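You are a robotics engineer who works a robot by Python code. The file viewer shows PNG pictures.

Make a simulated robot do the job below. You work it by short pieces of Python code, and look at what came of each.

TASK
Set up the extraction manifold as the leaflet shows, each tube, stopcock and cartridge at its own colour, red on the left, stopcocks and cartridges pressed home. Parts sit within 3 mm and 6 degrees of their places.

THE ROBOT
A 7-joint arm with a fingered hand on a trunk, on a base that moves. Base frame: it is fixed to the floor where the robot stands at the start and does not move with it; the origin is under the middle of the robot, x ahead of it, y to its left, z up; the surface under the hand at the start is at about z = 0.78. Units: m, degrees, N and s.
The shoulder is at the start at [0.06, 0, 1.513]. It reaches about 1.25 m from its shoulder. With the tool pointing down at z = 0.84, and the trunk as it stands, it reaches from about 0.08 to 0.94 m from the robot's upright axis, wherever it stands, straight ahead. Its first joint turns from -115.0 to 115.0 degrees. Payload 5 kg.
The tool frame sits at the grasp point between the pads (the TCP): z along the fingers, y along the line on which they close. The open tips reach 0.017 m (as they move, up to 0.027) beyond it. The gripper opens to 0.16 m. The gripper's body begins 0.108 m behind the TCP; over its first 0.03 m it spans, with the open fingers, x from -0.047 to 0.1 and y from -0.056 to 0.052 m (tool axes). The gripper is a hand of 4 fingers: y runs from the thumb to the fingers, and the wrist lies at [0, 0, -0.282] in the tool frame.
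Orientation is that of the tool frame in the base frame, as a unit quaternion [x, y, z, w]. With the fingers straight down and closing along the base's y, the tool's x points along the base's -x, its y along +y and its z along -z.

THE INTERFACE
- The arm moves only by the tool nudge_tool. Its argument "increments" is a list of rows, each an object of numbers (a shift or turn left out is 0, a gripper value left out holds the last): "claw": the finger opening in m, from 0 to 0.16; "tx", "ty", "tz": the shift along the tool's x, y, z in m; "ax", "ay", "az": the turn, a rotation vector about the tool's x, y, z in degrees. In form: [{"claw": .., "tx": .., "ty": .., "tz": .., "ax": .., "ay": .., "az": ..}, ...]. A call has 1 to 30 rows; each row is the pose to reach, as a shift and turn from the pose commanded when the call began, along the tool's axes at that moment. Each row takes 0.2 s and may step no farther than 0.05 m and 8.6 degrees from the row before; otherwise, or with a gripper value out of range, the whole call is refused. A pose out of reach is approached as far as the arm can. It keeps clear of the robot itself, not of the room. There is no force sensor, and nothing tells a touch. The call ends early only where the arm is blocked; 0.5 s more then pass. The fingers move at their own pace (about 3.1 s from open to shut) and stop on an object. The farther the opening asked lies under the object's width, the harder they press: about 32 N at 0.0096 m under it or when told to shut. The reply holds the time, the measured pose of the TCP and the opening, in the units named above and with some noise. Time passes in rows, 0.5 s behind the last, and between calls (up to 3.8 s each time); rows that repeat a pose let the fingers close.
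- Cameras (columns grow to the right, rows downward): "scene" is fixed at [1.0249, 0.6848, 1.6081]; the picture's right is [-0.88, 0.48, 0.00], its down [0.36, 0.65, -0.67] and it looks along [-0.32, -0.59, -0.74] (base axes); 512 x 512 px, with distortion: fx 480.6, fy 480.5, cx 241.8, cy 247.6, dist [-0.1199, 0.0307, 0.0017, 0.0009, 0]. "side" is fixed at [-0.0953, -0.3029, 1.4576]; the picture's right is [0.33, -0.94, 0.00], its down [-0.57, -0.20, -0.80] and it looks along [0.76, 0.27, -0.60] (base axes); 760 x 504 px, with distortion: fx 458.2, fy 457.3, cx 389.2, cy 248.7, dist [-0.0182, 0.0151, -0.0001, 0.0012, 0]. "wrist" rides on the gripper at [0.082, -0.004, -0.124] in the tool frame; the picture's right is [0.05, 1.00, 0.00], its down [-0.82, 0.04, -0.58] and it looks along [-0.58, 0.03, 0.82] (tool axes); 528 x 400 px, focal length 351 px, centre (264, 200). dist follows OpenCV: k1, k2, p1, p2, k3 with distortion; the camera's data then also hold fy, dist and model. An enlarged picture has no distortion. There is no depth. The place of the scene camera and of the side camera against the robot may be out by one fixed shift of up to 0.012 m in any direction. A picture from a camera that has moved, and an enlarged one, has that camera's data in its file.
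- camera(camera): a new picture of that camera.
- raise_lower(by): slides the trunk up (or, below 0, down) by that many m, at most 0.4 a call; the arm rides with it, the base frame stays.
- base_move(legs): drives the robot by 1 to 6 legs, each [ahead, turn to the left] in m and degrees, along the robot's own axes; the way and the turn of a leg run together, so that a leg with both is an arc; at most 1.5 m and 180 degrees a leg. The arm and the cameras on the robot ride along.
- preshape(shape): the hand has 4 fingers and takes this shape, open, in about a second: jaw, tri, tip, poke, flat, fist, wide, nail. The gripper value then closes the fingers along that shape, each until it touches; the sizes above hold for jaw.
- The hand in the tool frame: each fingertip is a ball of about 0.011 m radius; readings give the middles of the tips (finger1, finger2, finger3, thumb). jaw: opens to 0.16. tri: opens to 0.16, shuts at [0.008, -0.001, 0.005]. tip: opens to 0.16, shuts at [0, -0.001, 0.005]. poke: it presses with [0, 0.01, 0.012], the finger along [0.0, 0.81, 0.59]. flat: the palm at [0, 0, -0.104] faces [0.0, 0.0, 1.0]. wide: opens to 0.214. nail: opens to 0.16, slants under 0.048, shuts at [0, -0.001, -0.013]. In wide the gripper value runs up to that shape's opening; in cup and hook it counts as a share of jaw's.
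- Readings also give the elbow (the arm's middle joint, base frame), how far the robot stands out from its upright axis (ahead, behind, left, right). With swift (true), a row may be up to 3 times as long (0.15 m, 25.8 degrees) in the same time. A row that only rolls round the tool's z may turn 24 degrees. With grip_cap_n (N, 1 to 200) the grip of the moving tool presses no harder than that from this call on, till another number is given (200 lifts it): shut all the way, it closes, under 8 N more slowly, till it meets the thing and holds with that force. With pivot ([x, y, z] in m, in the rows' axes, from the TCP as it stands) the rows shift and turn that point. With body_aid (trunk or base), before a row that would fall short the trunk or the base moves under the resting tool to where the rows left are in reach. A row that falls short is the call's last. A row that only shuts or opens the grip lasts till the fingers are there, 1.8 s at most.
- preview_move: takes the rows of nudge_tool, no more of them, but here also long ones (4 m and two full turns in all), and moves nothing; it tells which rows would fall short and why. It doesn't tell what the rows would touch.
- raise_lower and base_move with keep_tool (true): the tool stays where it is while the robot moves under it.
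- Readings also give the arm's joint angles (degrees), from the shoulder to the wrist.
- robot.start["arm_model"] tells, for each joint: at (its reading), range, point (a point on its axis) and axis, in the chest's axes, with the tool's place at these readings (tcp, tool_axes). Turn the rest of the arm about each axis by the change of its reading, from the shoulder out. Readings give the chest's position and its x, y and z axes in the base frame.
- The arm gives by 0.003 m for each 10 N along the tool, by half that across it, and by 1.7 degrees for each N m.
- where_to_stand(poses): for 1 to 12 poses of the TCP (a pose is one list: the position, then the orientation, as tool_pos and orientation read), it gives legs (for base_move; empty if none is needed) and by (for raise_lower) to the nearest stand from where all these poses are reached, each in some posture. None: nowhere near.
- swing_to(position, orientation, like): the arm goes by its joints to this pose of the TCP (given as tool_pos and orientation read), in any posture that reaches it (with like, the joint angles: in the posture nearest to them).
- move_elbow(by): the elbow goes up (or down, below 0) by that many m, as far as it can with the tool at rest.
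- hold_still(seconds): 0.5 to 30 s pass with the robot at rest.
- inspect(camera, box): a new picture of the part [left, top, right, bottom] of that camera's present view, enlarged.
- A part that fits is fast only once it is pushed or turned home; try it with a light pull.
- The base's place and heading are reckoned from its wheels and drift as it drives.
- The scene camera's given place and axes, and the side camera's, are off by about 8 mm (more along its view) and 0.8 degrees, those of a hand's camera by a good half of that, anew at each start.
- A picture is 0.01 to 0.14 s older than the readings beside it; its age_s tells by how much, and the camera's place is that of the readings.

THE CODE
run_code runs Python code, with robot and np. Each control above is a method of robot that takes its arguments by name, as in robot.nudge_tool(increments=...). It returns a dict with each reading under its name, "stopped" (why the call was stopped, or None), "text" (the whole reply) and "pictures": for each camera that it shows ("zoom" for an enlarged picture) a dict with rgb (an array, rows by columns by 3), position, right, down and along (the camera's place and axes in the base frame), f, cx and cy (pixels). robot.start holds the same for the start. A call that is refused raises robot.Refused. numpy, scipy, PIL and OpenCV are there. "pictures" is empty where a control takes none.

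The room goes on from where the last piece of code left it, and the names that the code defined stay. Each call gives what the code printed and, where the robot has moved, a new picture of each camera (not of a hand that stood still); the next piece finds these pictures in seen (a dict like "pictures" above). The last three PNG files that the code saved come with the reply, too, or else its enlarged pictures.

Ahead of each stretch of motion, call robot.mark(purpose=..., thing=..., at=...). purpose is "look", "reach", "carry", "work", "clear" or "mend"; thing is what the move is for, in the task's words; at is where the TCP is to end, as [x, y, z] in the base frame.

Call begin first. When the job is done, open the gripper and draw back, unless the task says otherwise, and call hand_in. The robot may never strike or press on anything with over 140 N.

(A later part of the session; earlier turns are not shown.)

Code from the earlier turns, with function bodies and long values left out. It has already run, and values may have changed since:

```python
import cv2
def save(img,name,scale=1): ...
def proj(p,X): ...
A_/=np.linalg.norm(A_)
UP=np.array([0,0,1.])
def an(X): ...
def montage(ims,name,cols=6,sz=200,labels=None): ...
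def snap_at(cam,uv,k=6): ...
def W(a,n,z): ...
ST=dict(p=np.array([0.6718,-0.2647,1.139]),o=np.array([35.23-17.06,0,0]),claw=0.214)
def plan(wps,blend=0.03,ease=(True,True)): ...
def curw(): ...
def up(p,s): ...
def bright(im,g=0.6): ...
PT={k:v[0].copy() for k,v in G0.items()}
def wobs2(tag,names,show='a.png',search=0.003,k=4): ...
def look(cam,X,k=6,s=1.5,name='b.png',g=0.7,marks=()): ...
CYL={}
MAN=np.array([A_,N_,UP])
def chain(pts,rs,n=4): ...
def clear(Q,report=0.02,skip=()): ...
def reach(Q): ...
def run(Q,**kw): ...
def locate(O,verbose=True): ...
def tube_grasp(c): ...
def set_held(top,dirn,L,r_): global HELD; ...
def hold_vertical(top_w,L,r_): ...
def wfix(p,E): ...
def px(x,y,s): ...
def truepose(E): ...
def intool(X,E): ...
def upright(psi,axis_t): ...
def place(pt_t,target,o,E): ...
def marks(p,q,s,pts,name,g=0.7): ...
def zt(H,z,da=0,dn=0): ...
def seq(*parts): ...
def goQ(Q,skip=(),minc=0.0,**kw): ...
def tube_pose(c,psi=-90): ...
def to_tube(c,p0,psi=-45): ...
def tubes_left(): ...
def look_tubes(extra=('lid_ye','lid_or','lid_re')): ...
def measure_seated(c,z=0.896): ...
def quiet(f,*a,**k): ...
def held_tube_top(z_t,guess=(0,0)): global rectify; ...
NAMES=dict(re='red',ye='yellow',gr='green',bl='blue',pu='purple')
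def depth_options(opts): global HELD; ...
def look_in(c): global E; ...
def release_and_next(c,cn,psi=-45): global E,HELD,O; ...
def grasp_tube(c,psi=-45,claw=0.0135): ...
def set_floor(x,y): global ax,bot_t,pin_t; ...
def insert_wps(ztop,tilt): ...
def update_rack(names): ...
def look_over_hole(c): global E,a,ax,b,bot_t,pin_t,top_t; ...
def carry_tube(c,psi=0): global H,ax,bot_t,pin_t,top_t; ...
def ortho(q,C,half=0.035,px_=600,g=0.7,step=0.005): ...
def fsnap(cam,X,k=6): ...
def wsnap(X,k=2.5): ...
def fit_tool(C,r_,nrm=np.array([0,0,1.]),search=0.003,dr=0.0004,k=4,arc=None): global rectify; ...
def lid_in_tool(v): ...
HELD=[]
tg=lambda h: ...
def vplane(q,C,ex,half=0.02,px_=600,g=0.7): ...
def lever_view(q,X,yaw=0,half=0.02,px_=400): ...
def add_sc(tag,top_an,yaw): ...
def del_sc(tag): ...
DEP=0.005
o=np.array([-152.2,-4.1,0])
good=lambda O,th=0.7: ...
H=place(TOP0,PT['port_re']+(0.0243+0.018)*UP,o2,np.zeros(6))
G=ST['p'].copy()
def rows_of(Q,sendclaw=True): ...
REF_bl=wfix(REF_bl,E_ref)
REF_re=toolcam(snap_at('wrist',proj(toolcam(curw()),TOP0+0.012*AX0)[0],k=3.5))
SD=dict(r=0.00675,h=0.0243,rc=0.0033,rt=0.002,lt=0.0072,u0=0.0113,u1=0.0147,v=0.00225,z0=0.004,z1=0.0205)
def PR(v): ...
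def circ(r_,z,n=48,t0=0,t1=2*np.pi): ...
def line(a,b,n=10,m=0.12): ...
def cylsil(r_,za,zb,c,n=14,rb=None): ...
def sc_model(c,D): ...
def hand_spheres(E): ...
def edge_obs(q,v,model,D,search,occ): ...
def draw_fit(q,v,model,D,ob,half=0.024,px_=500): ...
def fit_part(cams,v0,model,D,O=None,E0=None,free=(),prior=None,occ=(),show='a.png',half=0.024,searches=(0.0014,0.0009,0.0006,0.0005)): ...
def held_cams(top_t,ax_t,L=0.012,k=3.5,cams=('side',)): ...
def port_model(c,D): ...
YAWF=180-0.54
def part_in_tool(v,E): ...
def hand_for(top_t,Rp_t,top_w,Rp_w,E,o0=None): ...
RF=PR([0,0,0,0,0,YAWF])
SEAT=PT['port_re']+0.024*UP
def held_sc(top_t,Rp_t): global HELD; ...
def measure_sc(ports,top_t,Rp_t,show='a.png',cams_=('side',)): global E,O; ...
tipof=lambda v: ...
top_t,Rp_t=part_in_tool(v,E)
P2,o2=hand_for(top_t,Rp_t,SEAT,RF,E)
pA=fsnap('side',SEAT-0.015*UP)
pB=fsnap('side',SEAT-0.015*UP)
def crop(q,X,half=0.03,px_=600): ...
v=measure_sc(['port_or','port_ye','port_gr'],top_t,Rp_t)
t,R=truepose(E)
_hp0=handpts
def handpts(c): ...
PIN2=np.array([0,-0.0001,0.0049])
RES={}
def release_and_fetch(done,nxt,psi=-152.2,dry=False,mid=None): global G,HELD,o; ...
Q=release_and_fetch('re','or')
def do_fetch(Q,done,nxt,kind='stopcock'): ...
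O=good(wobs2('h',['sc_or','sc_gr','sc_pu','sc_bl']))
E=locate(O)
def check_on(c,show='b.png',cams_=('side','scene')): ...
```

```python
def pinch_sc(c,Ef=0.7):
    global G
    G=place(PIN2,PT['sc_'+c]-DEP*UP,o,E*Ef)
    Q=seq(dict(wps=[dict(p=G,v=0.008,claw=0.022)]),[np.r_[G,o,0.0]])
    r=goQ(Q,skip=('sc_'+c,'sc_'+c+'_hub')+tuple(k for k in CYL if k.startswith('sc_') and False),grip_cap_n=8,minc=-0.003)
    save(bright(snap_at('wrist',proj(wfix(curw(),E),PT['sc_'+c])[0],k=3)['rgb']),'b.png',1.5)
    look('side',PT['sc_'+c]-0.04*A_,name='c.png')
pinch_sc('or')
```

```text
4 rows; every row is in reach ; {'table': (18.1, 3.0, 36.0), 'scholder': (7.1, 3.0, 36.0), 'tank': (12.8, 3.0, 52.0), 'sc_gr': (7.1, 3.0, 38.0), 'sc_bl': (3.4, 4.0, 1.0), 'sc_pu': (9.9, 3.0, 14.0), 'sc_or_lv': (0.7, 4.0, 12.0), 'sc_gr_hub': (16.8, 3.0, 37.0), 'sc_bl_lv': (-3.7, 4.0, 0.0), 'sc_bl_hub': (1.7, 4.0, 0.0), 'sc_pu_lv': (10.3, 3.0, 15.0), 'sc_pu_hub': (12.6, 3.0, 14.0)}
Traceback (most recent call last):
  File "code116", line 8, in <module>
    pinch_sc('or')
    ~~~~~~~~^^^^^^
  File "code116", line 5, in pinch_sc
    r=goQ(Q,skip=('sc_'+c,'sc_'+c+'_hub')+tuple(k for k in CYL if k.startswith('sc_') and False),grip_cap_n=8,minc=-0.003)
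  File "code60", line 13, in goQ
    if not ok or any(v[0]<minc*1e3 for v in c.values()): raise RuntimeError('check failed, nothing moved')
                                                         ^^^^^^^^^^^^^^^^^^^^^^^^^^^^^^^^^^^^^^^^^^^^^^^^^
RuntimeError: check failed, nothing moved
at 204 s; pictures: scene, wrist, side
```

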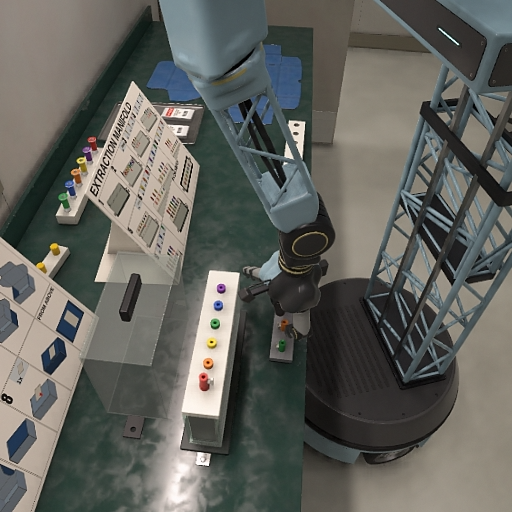

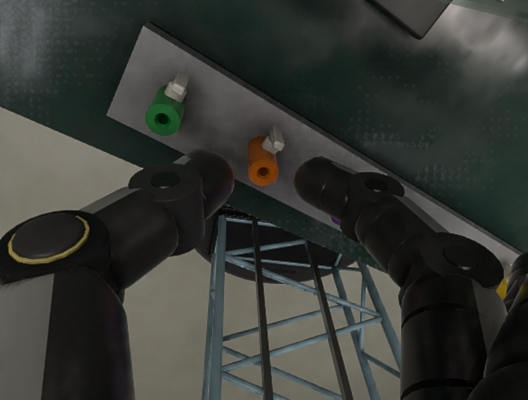

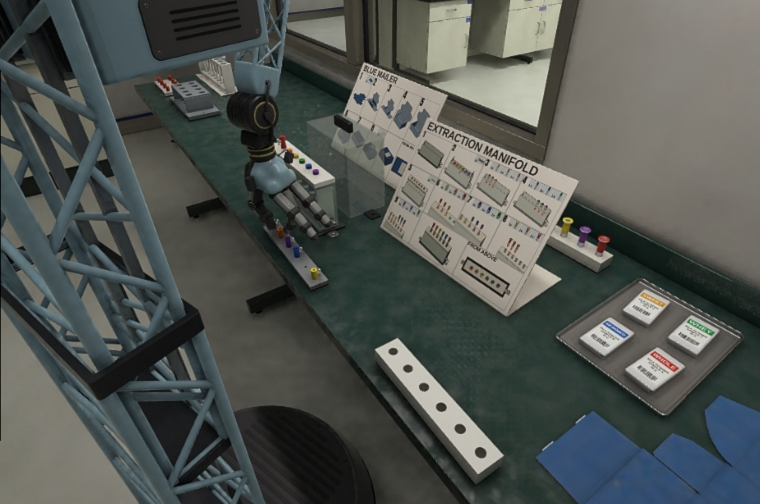

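```python
print(REF_bl['read'].keys());print(REF_bl['read'].get('t'),REF_bl['read'].get('fingertips'),REF_re['read'].get('t'),REF_re['read'].get('fingertips'))
SPY=0.094
def handpts(c):
    S=_hp0(c);S[52]=[.088,-.004,-.133,.018]
    sy=SPY if c<0.0125 else (0.112 if c<0.02 else 0.122);u=(0.123-sy)/0.023;zs=np.interp(sy,[.094,.102,.112,.124],[.005,.003,-.004,-.014])
    for i,x in((0,-.03),(24,.03)): S[i:i+12]=chain([(x,sy,zs),(x,.105-.017*u,-.033+.015*u),(x,.08-.012*u,-.06+.007*u),(x,.036,-.108)],[.0105,.0115,.0125,.013])
    return S
G=place(PIN2,PT['sc_or']-DEP*UP,o,E*.7)
for SPY in(0.112,0.106,0.102,0.098): print(SPY,{k:float(x[0]) for k,x in clear(np.array([np.r_[G,o,0.022],np.r_[G,o,0.0]]),report=0.01).items()})
```

```text
dict_keys(['stopped', '2.99 times; it has an f, cx and cy of its own'])
None None None None
0.112 {'scholder': 7.1, 'sc_or': -2.1, 'sc_gr': 7.1, 'sc_pu': 9.9, 'sc_or_lv': 0.7, 'sc_or_hub': -0.9}
0.106 {'scholder': 7.1, 'sc_or': -2.1, 'sc_gr': 7.1, 'sc_pu': 9.9, 'sc_or_lv': 0.7, 'sc_or_hub': -0.9, 'sc_bl_lv': 8.3}
0.102 {'scholder': 7.1, 'sc_or': -2.1, 'sc_gr': 7.1, 'sc_bl': 9.0, 'sc_pu': 9.9, 'sc_or_lv': 0.7, 'sc_or_hub': -0.9, 'sc_bl_lv': 3.7, 'sc_bl_hub': 8.8}
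0.098 {'scholder': 7.1, 'sc_or': -2.1, 'sc_gr': 7.1, 'sc_bl': 6.3, 'sc_pu': 9.9, 'sc_or_lv': 0.7, 'sc_or_hub': -0.9, 'sc_bl_lv': 0.4, 'sc_bl_hub': 5.7}
at 204 s; pictures: none, as the robot has not moved
```

```python
def pinch_sc(c,Ef=0.7):
    global G,SPY
    SPY=0.106;G=place(PIN2,PT['sc_'+c]-DEP*UP,o,E*Ef)
    Q=seq(dict(wps=[dict(p=G,v=0.008,claw=0.022)]),[np.r_[G,o,0.0]])
    r=goQ(Q,skip=('sc_'+c,'sc_'+c+'_hub'),grip_cap_n=8,minc=0)
    save(bright(snap_at('wrist',proj(wfix(curw(),E),PT['sc_'+c])[0],k=3)['rgb']),'b.png',1.5)
    look('side',PT['sc_'+c]-0.04*A_,name='c.png')
pinch_sc('or')
```

```text
4 rows; every row is in reach ; {'table': (18.1, 3.0, 36.0), 'scholder': (7.1, 3.0, 36.0), 'tank': (12.8, 3.0, 52.0), 'sc_gr': (7.1, 3.0, 38.0), 'sc_bl': (12.6, 4.0, 1.0), 'sc_pu': (9.9, 3.0, 14.0), 'sc_or_lv': (0.7, 4.0, 12.0), 'sc_gr_hub': (16.8, 3.0, 37.0), 'sc_bl_lv': (8.3, 4.0, 0.0), 'sc_bl_hub': (13.2, 4.0, 0.0), 'sc_pu_lv': (10.3, 3.0, 15.0), 'sc_pu_hub': (12.6, 3.0, 14.0)}
t 205.8 stop None an [0.6263 0.4222 0.8187] err mm [-0.   0.1  0.9] rot err [0.33 0.16 0.08] w 0.0096 J [-23.9, 81.2, 7.6, 120.3, 29.8, -23.1, 77.7] chest z 1.5073
  tips [[0.0302, 0.1199, -0.0109], [-0.0002, 0.0136, 0.0068], [-0.0301, 0.1175, -0.0084], [-0.0002, -0.0168, 0.0039]]
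at 206 s; pictures: scene, wrist, side, b.png, c.png
```

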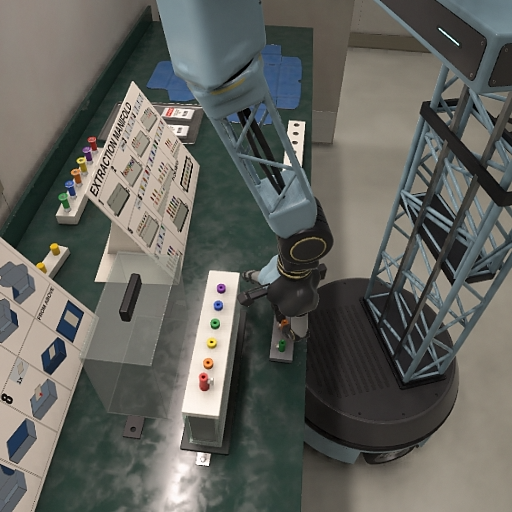

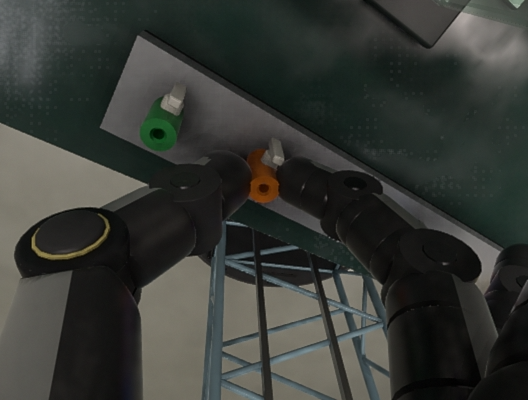

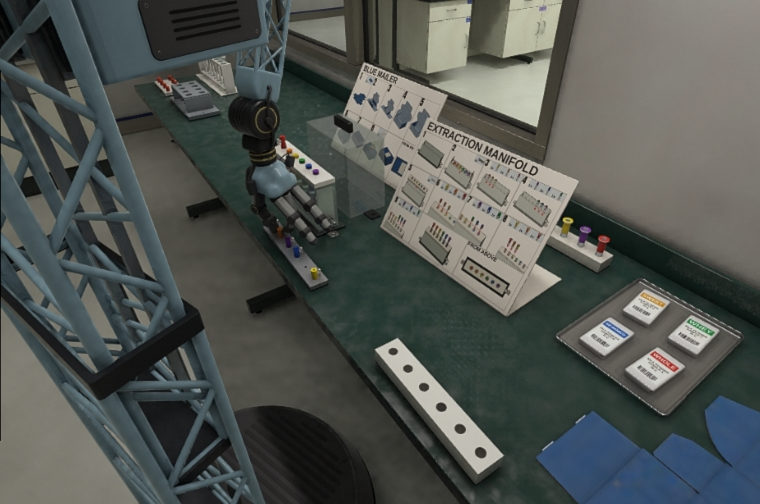

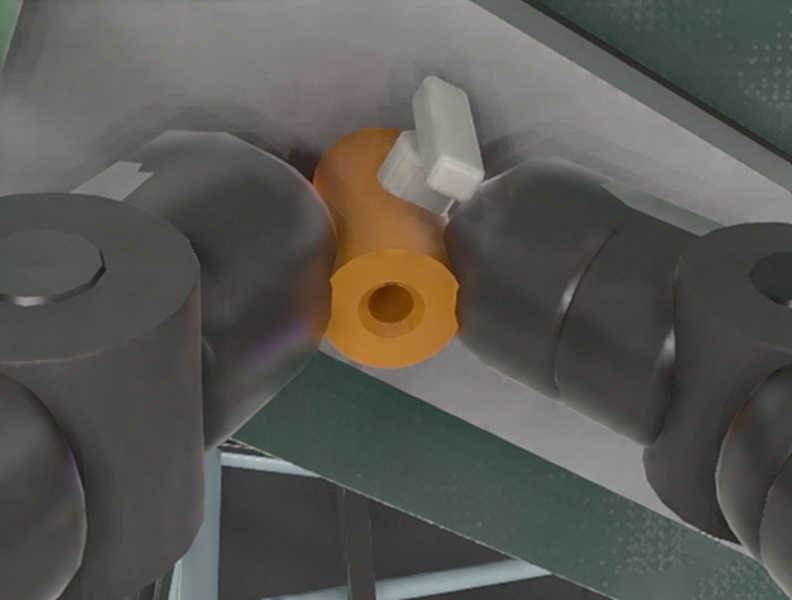

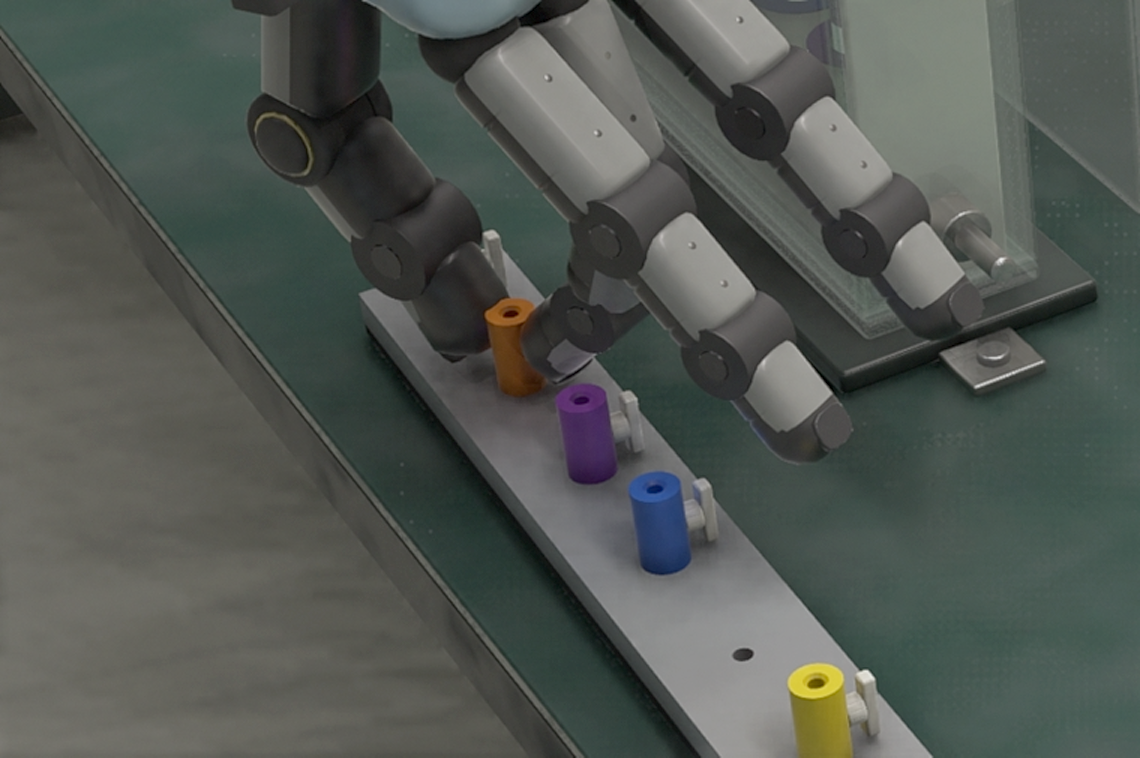

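```python
del_sc('sc_or');SPY=0.094
TOPN,RPN=top_t.copy(),Rp_t.copy()   # as red sat in the fingers
print(TOPN,RPN)
def clear_at(q,skip=(),report=0.012):
    s0=dict(ST);ST.update(p=q[:3],o=q[3:6],claw=q[6])
    try: return {k:(float(x[0]),x[2]) for k,x in clear(np.array([q]),report=report,skip=skip).items()}
    finally: ST.update(s0)
held_sc(TOPN,RPN)
for dy in(-2,0,2,4):
    P,oo=hand_for(TOPN,RPN,PT['port_or']+0.023*UP,PR([0,0,0,0,0,YAWF+dy]),np.zeros(6),o0=[25,-4,0])
    print(dy,np.round(oo,1),clear_at(np.r_[P,oo,0.0],('port_or','tank')),clear_at(np.r_[P,oo,0.019],('port_or','tank')))
```

```text
[-0.0002  0.0002 -0.0002] [[ 0.905   0.4253  0.0043]
 [ 0.4238 -0.9026  0.0752]
 [ 0.0358 -0.0662 -0.9972]]
-2 [22.6 -4.3  0.2] {'port_ye': (10.9, 36), 'on_re': (0.8, 14), 'on_re_lv': (3.2, 15), 'on_re_hub': (5.0, 14)} {'port_ye': (8.8, 36), 'on_re': (-0.6, 14), 'on_re_lv': (1.2, 14), 'on_re_hub': (3.4, 13)}
0 [24.6 -4.3  0.2] {'port_ye': (11.2, 36), 'on_re': (1.5, 14), 'on_re_lv': (3.4, 15), 'on_re_hub': (5.4, 14)} {'port_ye': (9.2, 36), 'on_re': (0.2, 14), 'on_re_lv': (1.4, 14), 'on_re_hub': (3.7, 13)}
2 [26.6 -4.3  0.2] {'port_ye': (11.5, 36), 'on_re': (2.3, 14), 'on_re_lv': (3.7, 15), 'on_re_hub': (5.7, 14)} {'port_ye': (9.5, 36), 'on_re': (1.1, 14), 'on_re_lv': (1.7, 14), 'on_re_hub': (4.2, 13)}
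4 [28.6 -4.3  0.2] {'port_ye': (11.8, 36), 'on_re': (3.0, 14), 'on_re_lv': (4.0, 15), 'on_re_hub': (6.2, 14)} {'port_ye': (9.9, 36), 'on_re': (2.0, 14), 'on_re_lv': (2.1, 14), 'on_re_hub': (4.6, 13)}
at 206 s; pictures: none, as the robot has not moved
```

```python
def carry_sc(c,dy=1.5):
    global SEAT,RF,H,SPY
    SEAT=PT['port_'+c]+0.024*UP;RF=PR([0,0,0,0,0,YAWF+dy]);held_sc(TOPN,RPN);SPY=0.098
    H,oh=hand_for(TOPN,RPN,SEAT+0.0104*UP,RF,np.zeros(6),o0=[25,-4,0]);G0=ST['p'].copy();g=an(G0);h=an(H);psi=ST['o'][0]
    if g[0]>0.56: mid=[dict(p=G0+0.06*UP,v=0.03,b=0.02),dict(p=W(g[0],g[1],0.965),o=[psi+16,-4.1,0],b=0.05)]
    else: mid=[dict(p=G0+0.05*UP,v=0.03,b=0.02,o=[psi+5,-4.1,0]),dict(p=W(g[0]+0.04,g[1]+0.012,0.945),o=[psi+40,-4.1,0],b=0.05)]
    wps=[dict(p=G0+0.014*UP,v=0.009,b=0.002)]+mid+[dict(p=W(max(g[0],0.56)*0.45+h[0]*0.55,0.47,0.998),o=[-55,-4.1,0],b=0.05),dict(p=H+0.026*UP,o=oh,b=0.012),dict(p=H,v=0.008)]
    Q=plan(wps);print(len(Q),reach(Q),{k:tuple(map(float,x)) for k,x in clear(Q,report=0.012).items()});return Q
Q=carry_sc('or')
def do_carry(Q,c,ports):
    global v,top_t,Rp_t,SPY
    robot.mark(purpose='carry',thing=NAMES[c]+' stopcock',at=H.tolist())
    goQ(Q,skip=('table','scholder','port_'+c),minc=0.0003,grip_cap_n=20);SPY=0.094
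    v=measure_sc(ports,TOPN,RPN);top_t,Rp_t=part_in_tool(v,E);print('tip - port',an(tipof(v)-PT['port_'+c])*1e3)
do_carry(Q,'or',['port_or','port_ye','port_gr','port_bl'])
```

```text
29 (True, 'every row is in reach') {'table': (7.1, 1.0, 58.0), 'scholder': (-3.9, 1.0, 58.0), 'sc_gr': (10.1, 1.0, 39.0), 'sc_bl': (7.0, 1.0, 0.0), 'sc_pu': (11.6, 1.0, 15.0), 'port_or': (4.0, 29.0, 58.0), 'sc_bl_lv': (1.4, 1.0, 0.0), 'sc_bl_hub': (6.8, 1.0, 0.0), 'on_re': (7.6, 29.0, 13.0), 'on_re_lv': (11.9, 29.0, 14.0)}
29 rows; every row is in reach ; {'tank': (12.6, 29.0, 58.0), 'sc_gr': (10.1, 1.0, 39.0), 'sc_bl': (7.0, 1.0, 0.0), 'sc_pu': (11.6, 1.0, 15.0), 'sc_gr_hub': (19.5, 1.0, 37.0), 'sc_bl_lv': (1.4, 1.0, 0.0), 'sc_bl_hub': (6.8, 1.0, 0.0), 'sc_pu_lv': (13.3, 1.0, 15.0), 'sc_pu_hub': (15.8, 1.0, 15.0), 'on_re': (7.6, 29.0, 13.0), 'on_re_lv': (11.9, 29.0, 14.0), 'on_re_hub': (13.5, 29.0, 13.0)}
t 212.0 stop None an [0.7932 0.545  0.9714] err mm [-0.7  1.2  1.6] rot err [0.06 0.14 0.04] w 0.0091 J [-17.4, 63.6, 14.9, 110.1, -56.1, 10.8, -18.3] chest z 1.5072
  tips [[0.0302, 0.0927, 0.0033], [0.0004, 0.0133, 0.0058], [-0.0288, 0.0952, 0.0049], [-0.0005, -0.0164, 0.0029]]
true-cmd [-0.76  0.7   1.23] [ 0.04  0.09 -0.01] max res mm 0.12
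pts [129, 148] med res 0.52 top [0.7938 0.5448 0.9715] tilt a,n / yaw [  1.31   0.31 182.14] {}
['port_or', 'port_ye', 'port_gr'] E [-0.71  0.35  1.4 ] [-0.09 -0.02  0.1 ] top in tool [-0.84  0.28 -0.35]
tip - port [-0.166   0.1899  5.5253]
at 212 s; pictures: scene, wrist, side, a.png
```

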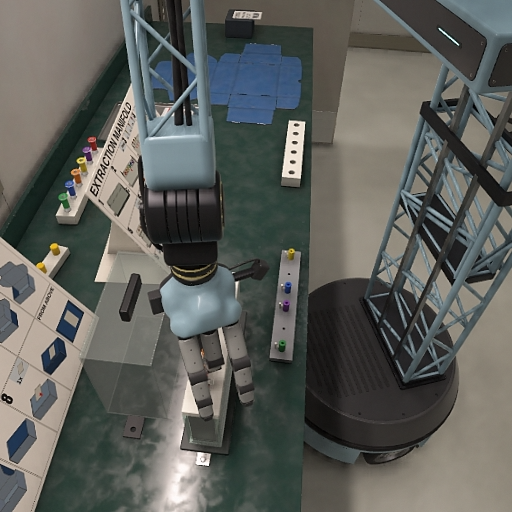

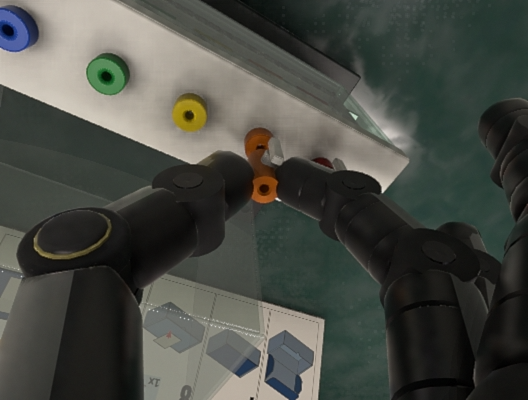

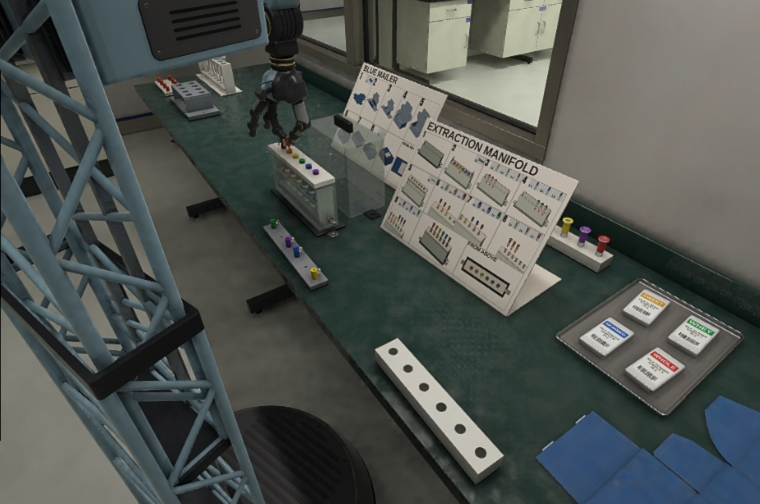

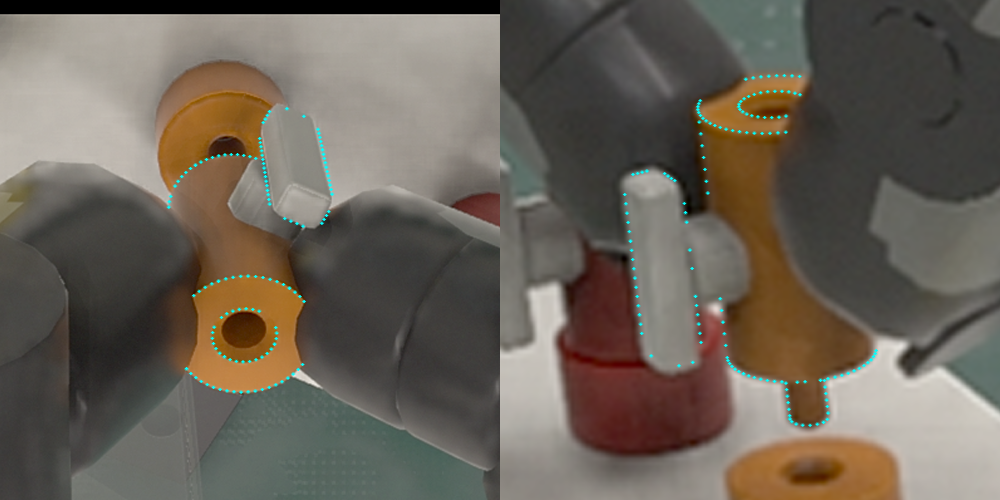

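```python
def press_sc(c,ports,depth=0.0055):
    global P2,o2,v,pA,pB
    Eu=E.copy();Eu[:3]=0.5*(E[:3]+W(-0.0003,0,0));Eu[2]=0.0002;Eu[3:]*=0.5
    P2,o2=hand_for(top_t,Rp_t,SEAT,RF,Eu);print('move',np.round(an(P2-ST['p'])*1e3,2),np.round(o2,2))
    robot.mark(purpose='work',thing='press %s stopcock home'%NAMES[c],at=(P2-depth*UP).tolist())
    Q=np.array([np.r_[P2+d*UP,o2,0.0] for d in(0.0078,0.005,0.002,-0.001,-0.0035,-depth)])
    print(clear_at(np.r_[P2-0.001*UP,o2,0.0],('port_'+c,'tank')))
    run(Q);pA=fsnap('side',SEAT-0.015*UP);wA=wsnap(SEAT-0.015*UP,k=3.5)
    O=good(quiet(wobs2,'x',ports,show=None),0.55);locate(O)
    robot.mark(purpose='work',thing='light pull on %s stopcock'%NAMES[c],at=(P2+0.0013*UP).tolist())
    run(np.array([np.r_[P2+d*UP,o2,0.0] for d in(-0.0015,0.0013)]));pB=fsnap('side',SEAT-0.015*UP)
    ims=[crop(q,SEAT-0.016*UP) for q in(pA,pB)]
    for im in ims:
        for y in range(0,600,60): cv2.line(im,(0,y),(600,y),(0,255,0),1)
    montage(ims,'b.png',cols=2,sz=600)
    v=measure_sc(ports,top_t,Rp_t);print('top - seat',an(v[:3]-SEAT)*1e3)
press_sc('or',['port_ye','port_gr','port_bl'])
```

```text
move [  0.14  -0.71 -10.73] [25.04 -3.42 -0.83]
{'port_ye': (11.1, 36), 'on_re': (1.8, 14), 'on_re_lv': (2.7, 15), 'on_re_hub': (4.9, 14)}
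t 213.6 stop None an [0.7937 0.5425 0.9571] err mm [-0.4 -0.6  3.5] rot err [-0.03  0.    0.21] w 0.0102 J [-22.2, 64.1, 10.4, 109.8, -56.0, 8.0, -14.7] chest z 1.5073
  tips [[0.0302, 0.0927, 0.0033], [-0.0001, 0.0127, 0.0051], [-0.0288, 0.0952, 0.0049], [-0.0005, -0.0164, 0.0029]]
true-cmd [-0.95  0.23  4.1 ] [-0.11 -0.06  0.01] max res mm 0.16
t 214.3 stop None an [0.7937 0.5428 0.9593] err mm [-0.3 -0.4 -1.1] rot err [ 0.07 -0.06  0.21] w 0.0098 J [-21.8, 64.0, 10.8, 109.9, -56.0, 8.3, -15.0] chest z 1.507
  tips [[0.0302, 0.0927, 0.0033], [-0.0001, 0.0127, 0.0051], [-0.0288, 0.0952, 0.0049], [-0.0005, -0.0164, 0.0029]]
true-cmd [-0.69 -0.28 -0.22] [-0.1  -0.07  0.03] max res mm 0.11
pts [124, 112] med res 0.75 top [0.7938 0.5437 0.9599] tilt a,n / yaw [  1.43  -3.24 178.56] {}
['port_ye', 'port_gr'] E [-0.69 -0.19 -1.25] [-0.18 -0.24  0.29] top in tool [-0.89  0.16 -0.82]
top - seat [-0.2963 -0.2688  0.3163]
at 214 s; pictures: scene, wrist, side, b.png, a.png
```

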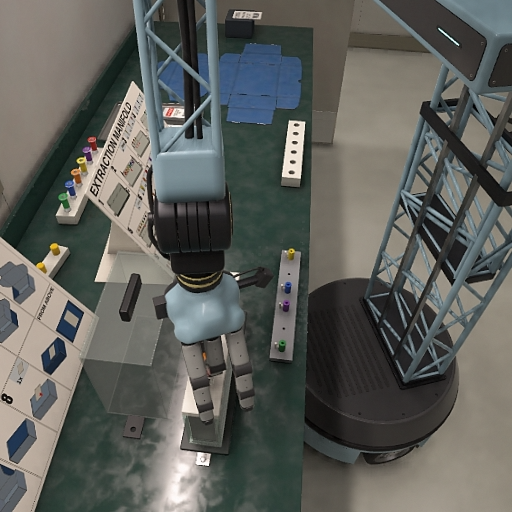

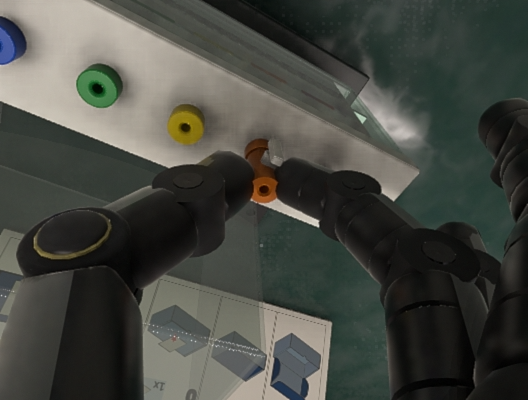

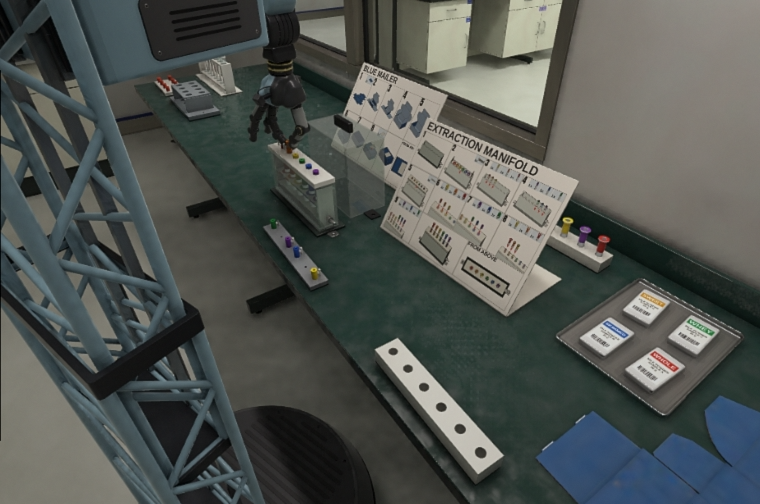

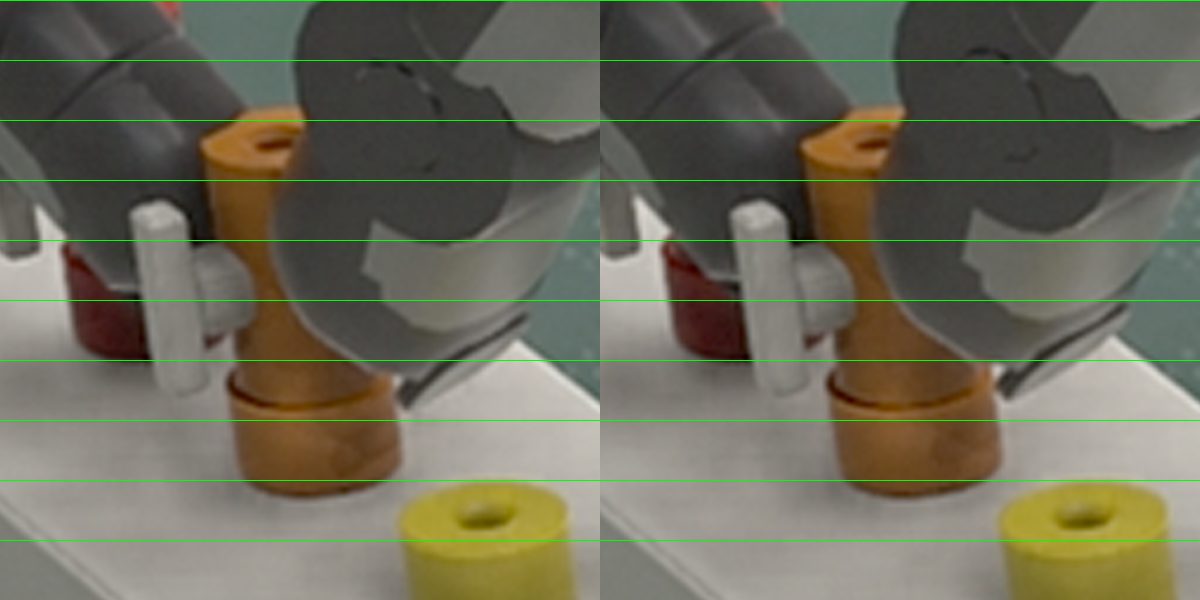

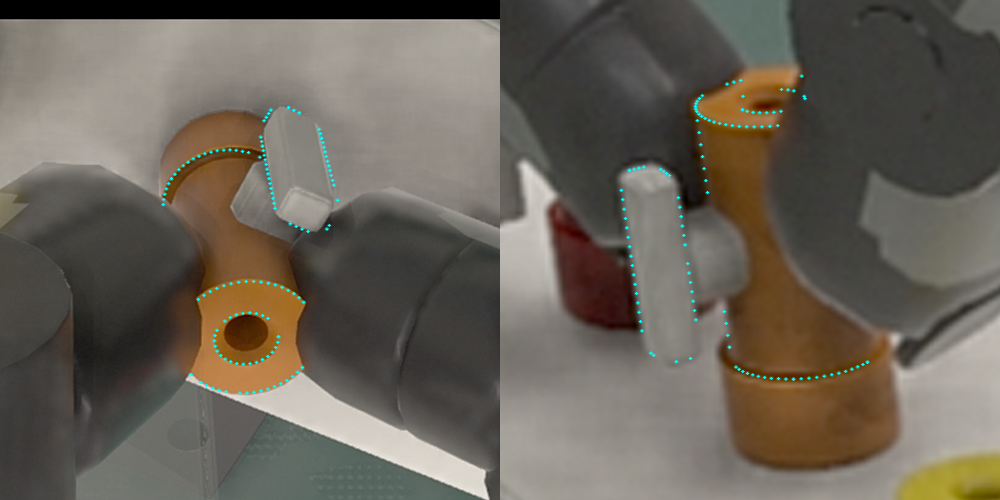

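```python
def release_and_fetch(done,nxt,psi=-152.2):
    global HELD,G,o
    HELD=[];add_sc('on_'+done,an(PT['port_'+done])+[0,0,0.024],YAWF+1.5);P0=ST['p'].copy();o0=ST['o'].copy()
    o=np.array([psi,-4.1,0]);G=place(PIN2,PT['sc_'+nxt]-DEP*UP,o,np.zeros(6));g=an(G);p0=an(P0)
    m1=W(p0[0]*0.55+max(g[0],0.54)*0.45,0.468,0.995)
    m2=[dict(p=W(g[0],g[1],0.962),o=[psi+16,-4.1,0],b=0.05)] if g[0]>0.56 else [dict(p=W(g[0]+0.06,g[1]+0.02,0.93),o=[psi+35,-4.1,0],b=0.05)]
    Q=seq([np.r_[P0,o0,0.0175]],dict(wps=[dict(p=P0+0.010*UP,v=0.012,b=0.002),dict(p=P0+0.032*UP,v=0.018,b=0.012,claw=0.026),dict(p=m1,o=[-55,-4.1,0],b=0.05)]+m2+[dict(p=G+0.05*UP,o=o,b=0.01),dict(p=G+0.012*UP,v=0.012)]))
    s0=ST['claw'];ST['claw']=0.0175
    print(len(Q),reach(Q),{k:tuple(map(float,x)) for k,x in clear(Q[1:],report=0.012).items()});ST['claw']=s0
    return Q
Q=release_and_fetch('or','ye')
```

```text
28 (True, 'every row is in reach') {'sc_ye': (7.0, 27.0, 12.0), 'sc_ye_lv': (9.9, 27.0, 12.0), 'sc_ye_hub': (11.7, 27.0, 12.0), 'on_re': (2.5, 1.0, 14.0), 'on_re_lv': (4.1, 1.0, 14.0), 'on_re_hub': (6.2, 1.0, 13.0), 'on_or': (1.4, 1.0, 36.0), 'on_or_lv': (4.4, 1.0, 12.0), 'on_or_hub': (3.7, 1.0, 12.0)}
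at 214 s; pictures: scene, wrist, side
```

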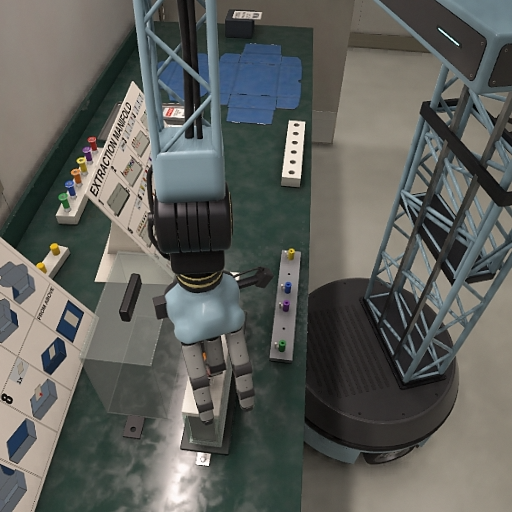

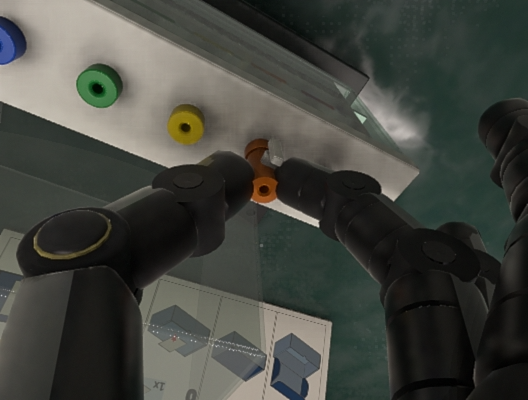

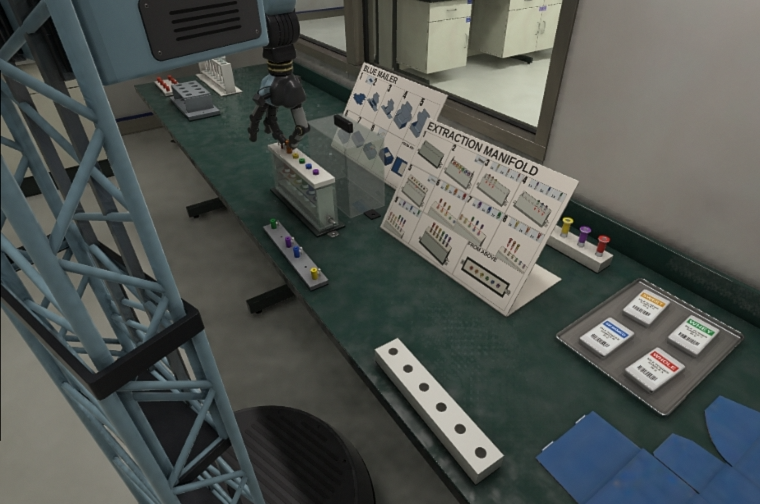

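```python
def step_claw(Q,c0,c1,dz=0.018):
    Q=Q.copy();k=np.argmax(Q[:,2]>Q[0,2]+dz);Q[:k,6]=c0;Q[k:,6]=c1;return Q
def do_fetch(Q,done,nxt,kind='stopcock',wmin=0.0158):
    robot.mark(purpose='clear',thing=NAMES[done]+' '+kind,at=ST['p'].tolist());r=run(Q[:1])
    save(bright(snap_at('wrist',(264,170),k=2.5)['rgb']),'c.png',1.5)
    if r['width']<wmin: raise RuntimeError('not open yet')
    robot.mark(purpose='reach',thing=NAMES[nxt]+' '+kind,at=G.tolist());run(Q[1:])
Q=step_claw(Q,0.0175,0.026)
do_fetch(Q,'or','ye')
O=good(wobs2('h',['sc_ye','sc_bl','sc_pu']));E=locate(O)
check_on('re');check_on('or');
```

```text
t 215.7 stop None an [0.7944 0.5436 0.9608] err mm [0.4 0.5 0.4] rot err [ 0.07 -0.06  0.21] w 0.0169 J [-21.7, 64.0, 10.9, 109.9, -56.0, 8.3, -15.0] chest z 1.5072
  tips [[0.0309, 0.1073, -0.0018], [0.0001, 0.0182, 0.006], [-0.0302, 0.1098, -0.0027], [0.0002, -0.0205, 0.0036]]
t 221.5 stop None an [0.4332 0.4138 0.83  ] err mm [-1.3 -0.5  0.4] rot err [-0.05 -0.01 -0.14] w 0.0271 J [0.1, 86.5, 3.7, 132.3, 12.1, -40.1, 71.2] chest z 1.5091
  tips [[0.03, 0.1244, -0.0154], [-0.0006, 0.0229, 0.0056], [-0.0304, 0.1237, -0.0141], [0.0, -0.0257, 0.0038]]
sc_ye [-0.97  0.97  0.  ] 6.8 0.81
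sc_bl [-0.75  1.01  0.  ] 6.79 0.99
true-cmd [-0.43 -0.39  0.67] [ 0.02  0.04 -0.04] max res mm 0.03
pts [123, 168] med res 0.54 top [0.8323 0.5442 0.9599] tilt a,n / yaw [ -0.64   2.45 179.31] {}
re top - seat [ 0.17 -0.08  0.16] yaw err -0.2
pts [106, 178] med res 0.49 top [0.7942 0.5438 0.9596] tilt a,n / yaw [  0.14   2.2  179.94] {}
or top - seat [ 0.14 -0.17 -0.01] yaw err 0.5
at 222 s; pictures: scene, wrist, side, c.png, a.png, b.png
```

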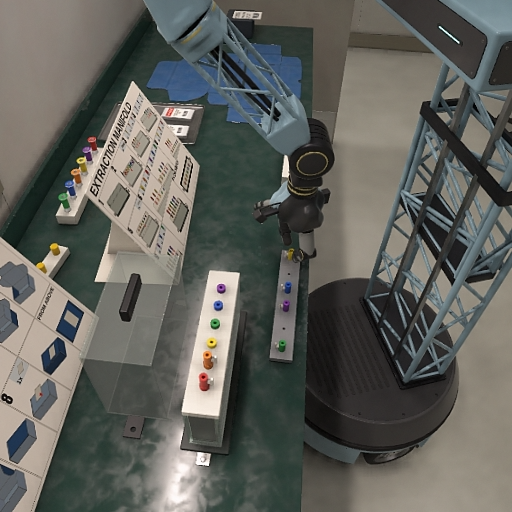

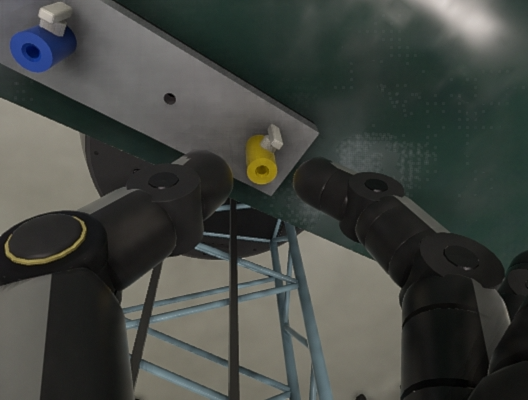

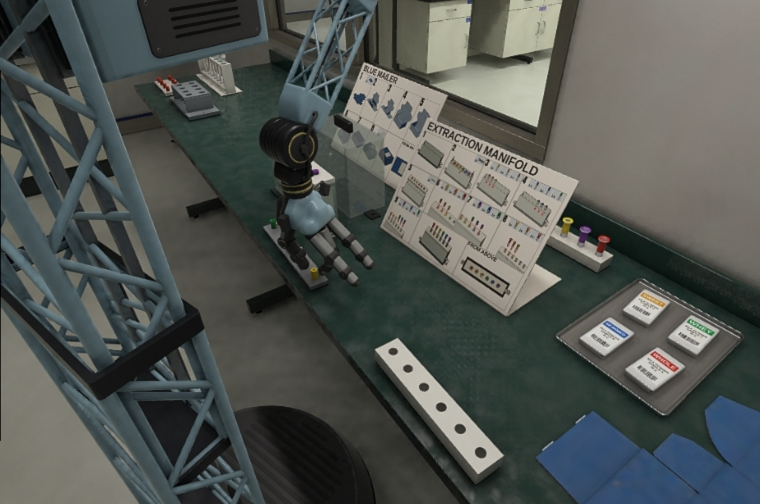

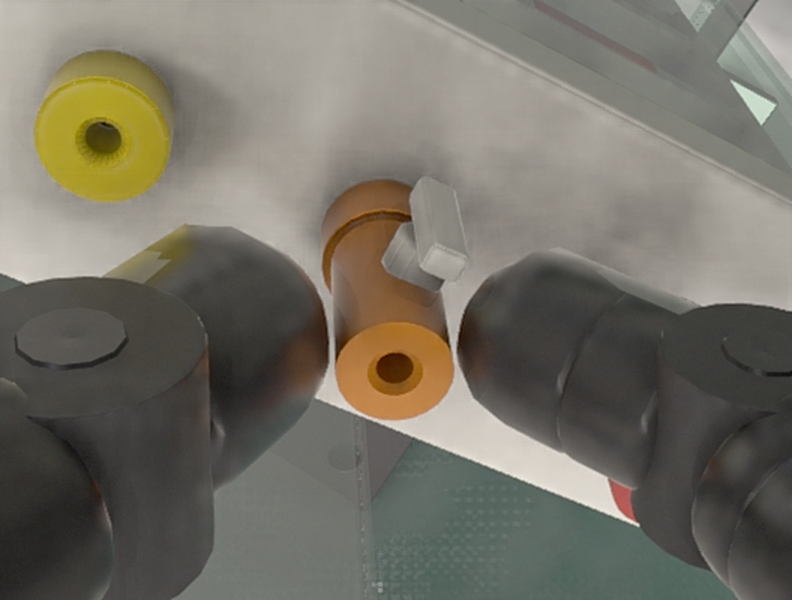

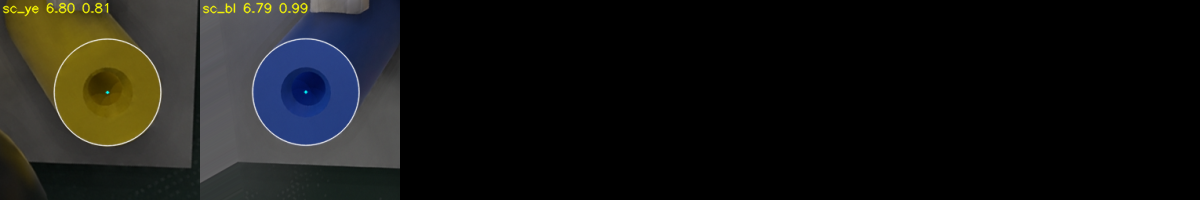

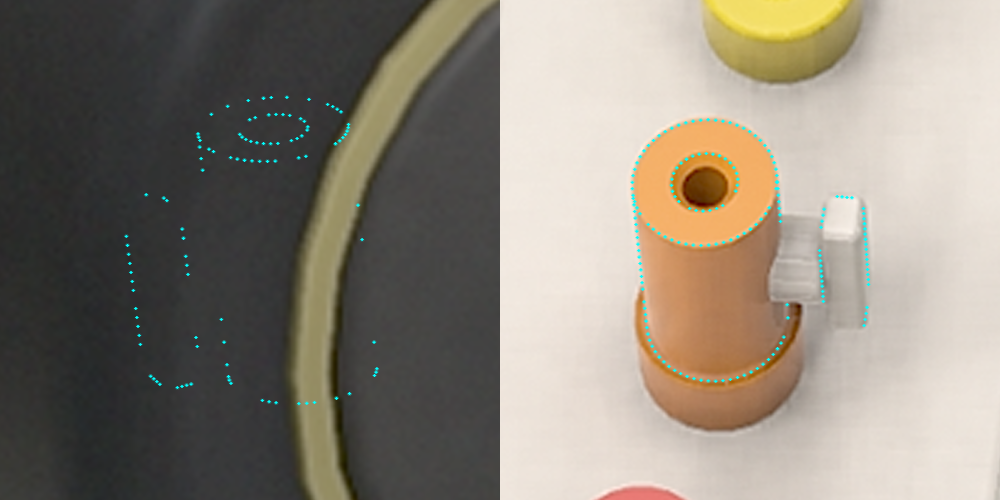

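```python
def pinch_sc(c,Ef=0.7):
    global G,SPY
    SPY=0.106;G=place(PIN2,PT['sc_'+c]-DEP*UP,o,E*Ef)
    Q=seq(dict(wps=[dict(p=G,v=0.008)]),[np.r_[G,o,0.0]])
    r=goQ(Q,skip=('sc_'+c,'sc_'+c+'_hub'),grip_cap_n=8,minc=0)
    save(bright(snap_at('wrist',(264,170),k=3)['rgb']),'b.png',1.5)
    f=fit_tool(TOPN,0.00675);print('top in tool',np.round(f['C']*1e3,2),round(f['inl'],2))
    if not(0.0078<r['width']<0.012) or np.linalg.norm((f['C']-TOPN)[:2])>0.002: raise RuntimeError('odd grasp')
    del_sc('sc_'+c)
pinch_sc('ye');Q=carry_sc('ye')
do_carry(Q,'ye',['port_ye','port_gr','port_bl','port_pu'])
```

```text
4 rows; every row is in reach ; {'table': (17.3, 3.0, 36.0), 'scholder': (6.3, 3.0, 36.0), 'sc_ye_lv': (0.4, 4.0, 12.0)}
t 224.2 stop None an [0.4331 0.4153 0.817 ] err mm [-1.7  0.7 -0.1] rot err [-0.05 -0.01 -0.14] w 0.0107 J [0.2, 87.9, 3.7, 130.7, 12.1, -40.0, 71.0] chest z 1.5091
  tips [[0.0302, 0.1135, -0.0059], [-0.0002, 0.0121, 0.0065], [-0.03, 0.1123, -0.0046], [0.0001, -0.0183, 0.0033]]
top in tool [-0.8  -0.59 -0.23] 0.61
27 (True, 'every row is in reach') {'table': (6.4, 1.0, 58.0), 'scholder': (-4.6, 1.0, 58.0), 'port_ye': (4.0, 27.0, 58.0), 'on_or': (7.9, 27.0, 13.0), 'on_or_lv': (11.9, 27.0, 13.0)}
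27 rows; every row is in reach ; {'tank': (12.6, 27.0, 58.0), 'on_re': (16.3, 27.0, 0.0), 'on_re_lv': (17.6, 27.0, 0.0), 'on_or': (7.9, 27.0, 13.0), 'on_or_lv': (11.9, 27.0, 13.0), 'on_or_hub': (13.6, 27.0, 13.0)}
t 230.2 stop None an [0.7553 0.5438 0.9703] err mm [-0.3  0.4  0.5] rot err [-0.07  0.35 -0.08] w 0.0098 J [-17.3, 62.5, 11.6, 114.1, -64.7, 6.5, -10.9] chest z 1.5082
  tips [[0.0305, 0.0952, 0.0043], [-0.0002, 0.0121, 0.0065], [-0.0296, 0.0946, 0.0058], [0.0003, -0.0158, 0.0034]]
true-cmd [-0.77  0.19  0.71] [-0.04  0.18 -0.08] max res mm 0.17
pts [130, 157] med res 0.61 top [0.755  0.5434 0.9714] tilt a,n / yaw [ -0.02  -0.3  181.24] {}
['port_ye', 'port_gr', 'port_bl'] E [-0.71 -0.09  0.88] [-0.18  0.13 -0.  ] top in tool [-0.11  0.1  -0.73]
tip - port [-1.0037 -0.0989  5.375 ]
at 230 s; pictures: scene, wrist, side, b.png, a.png
```

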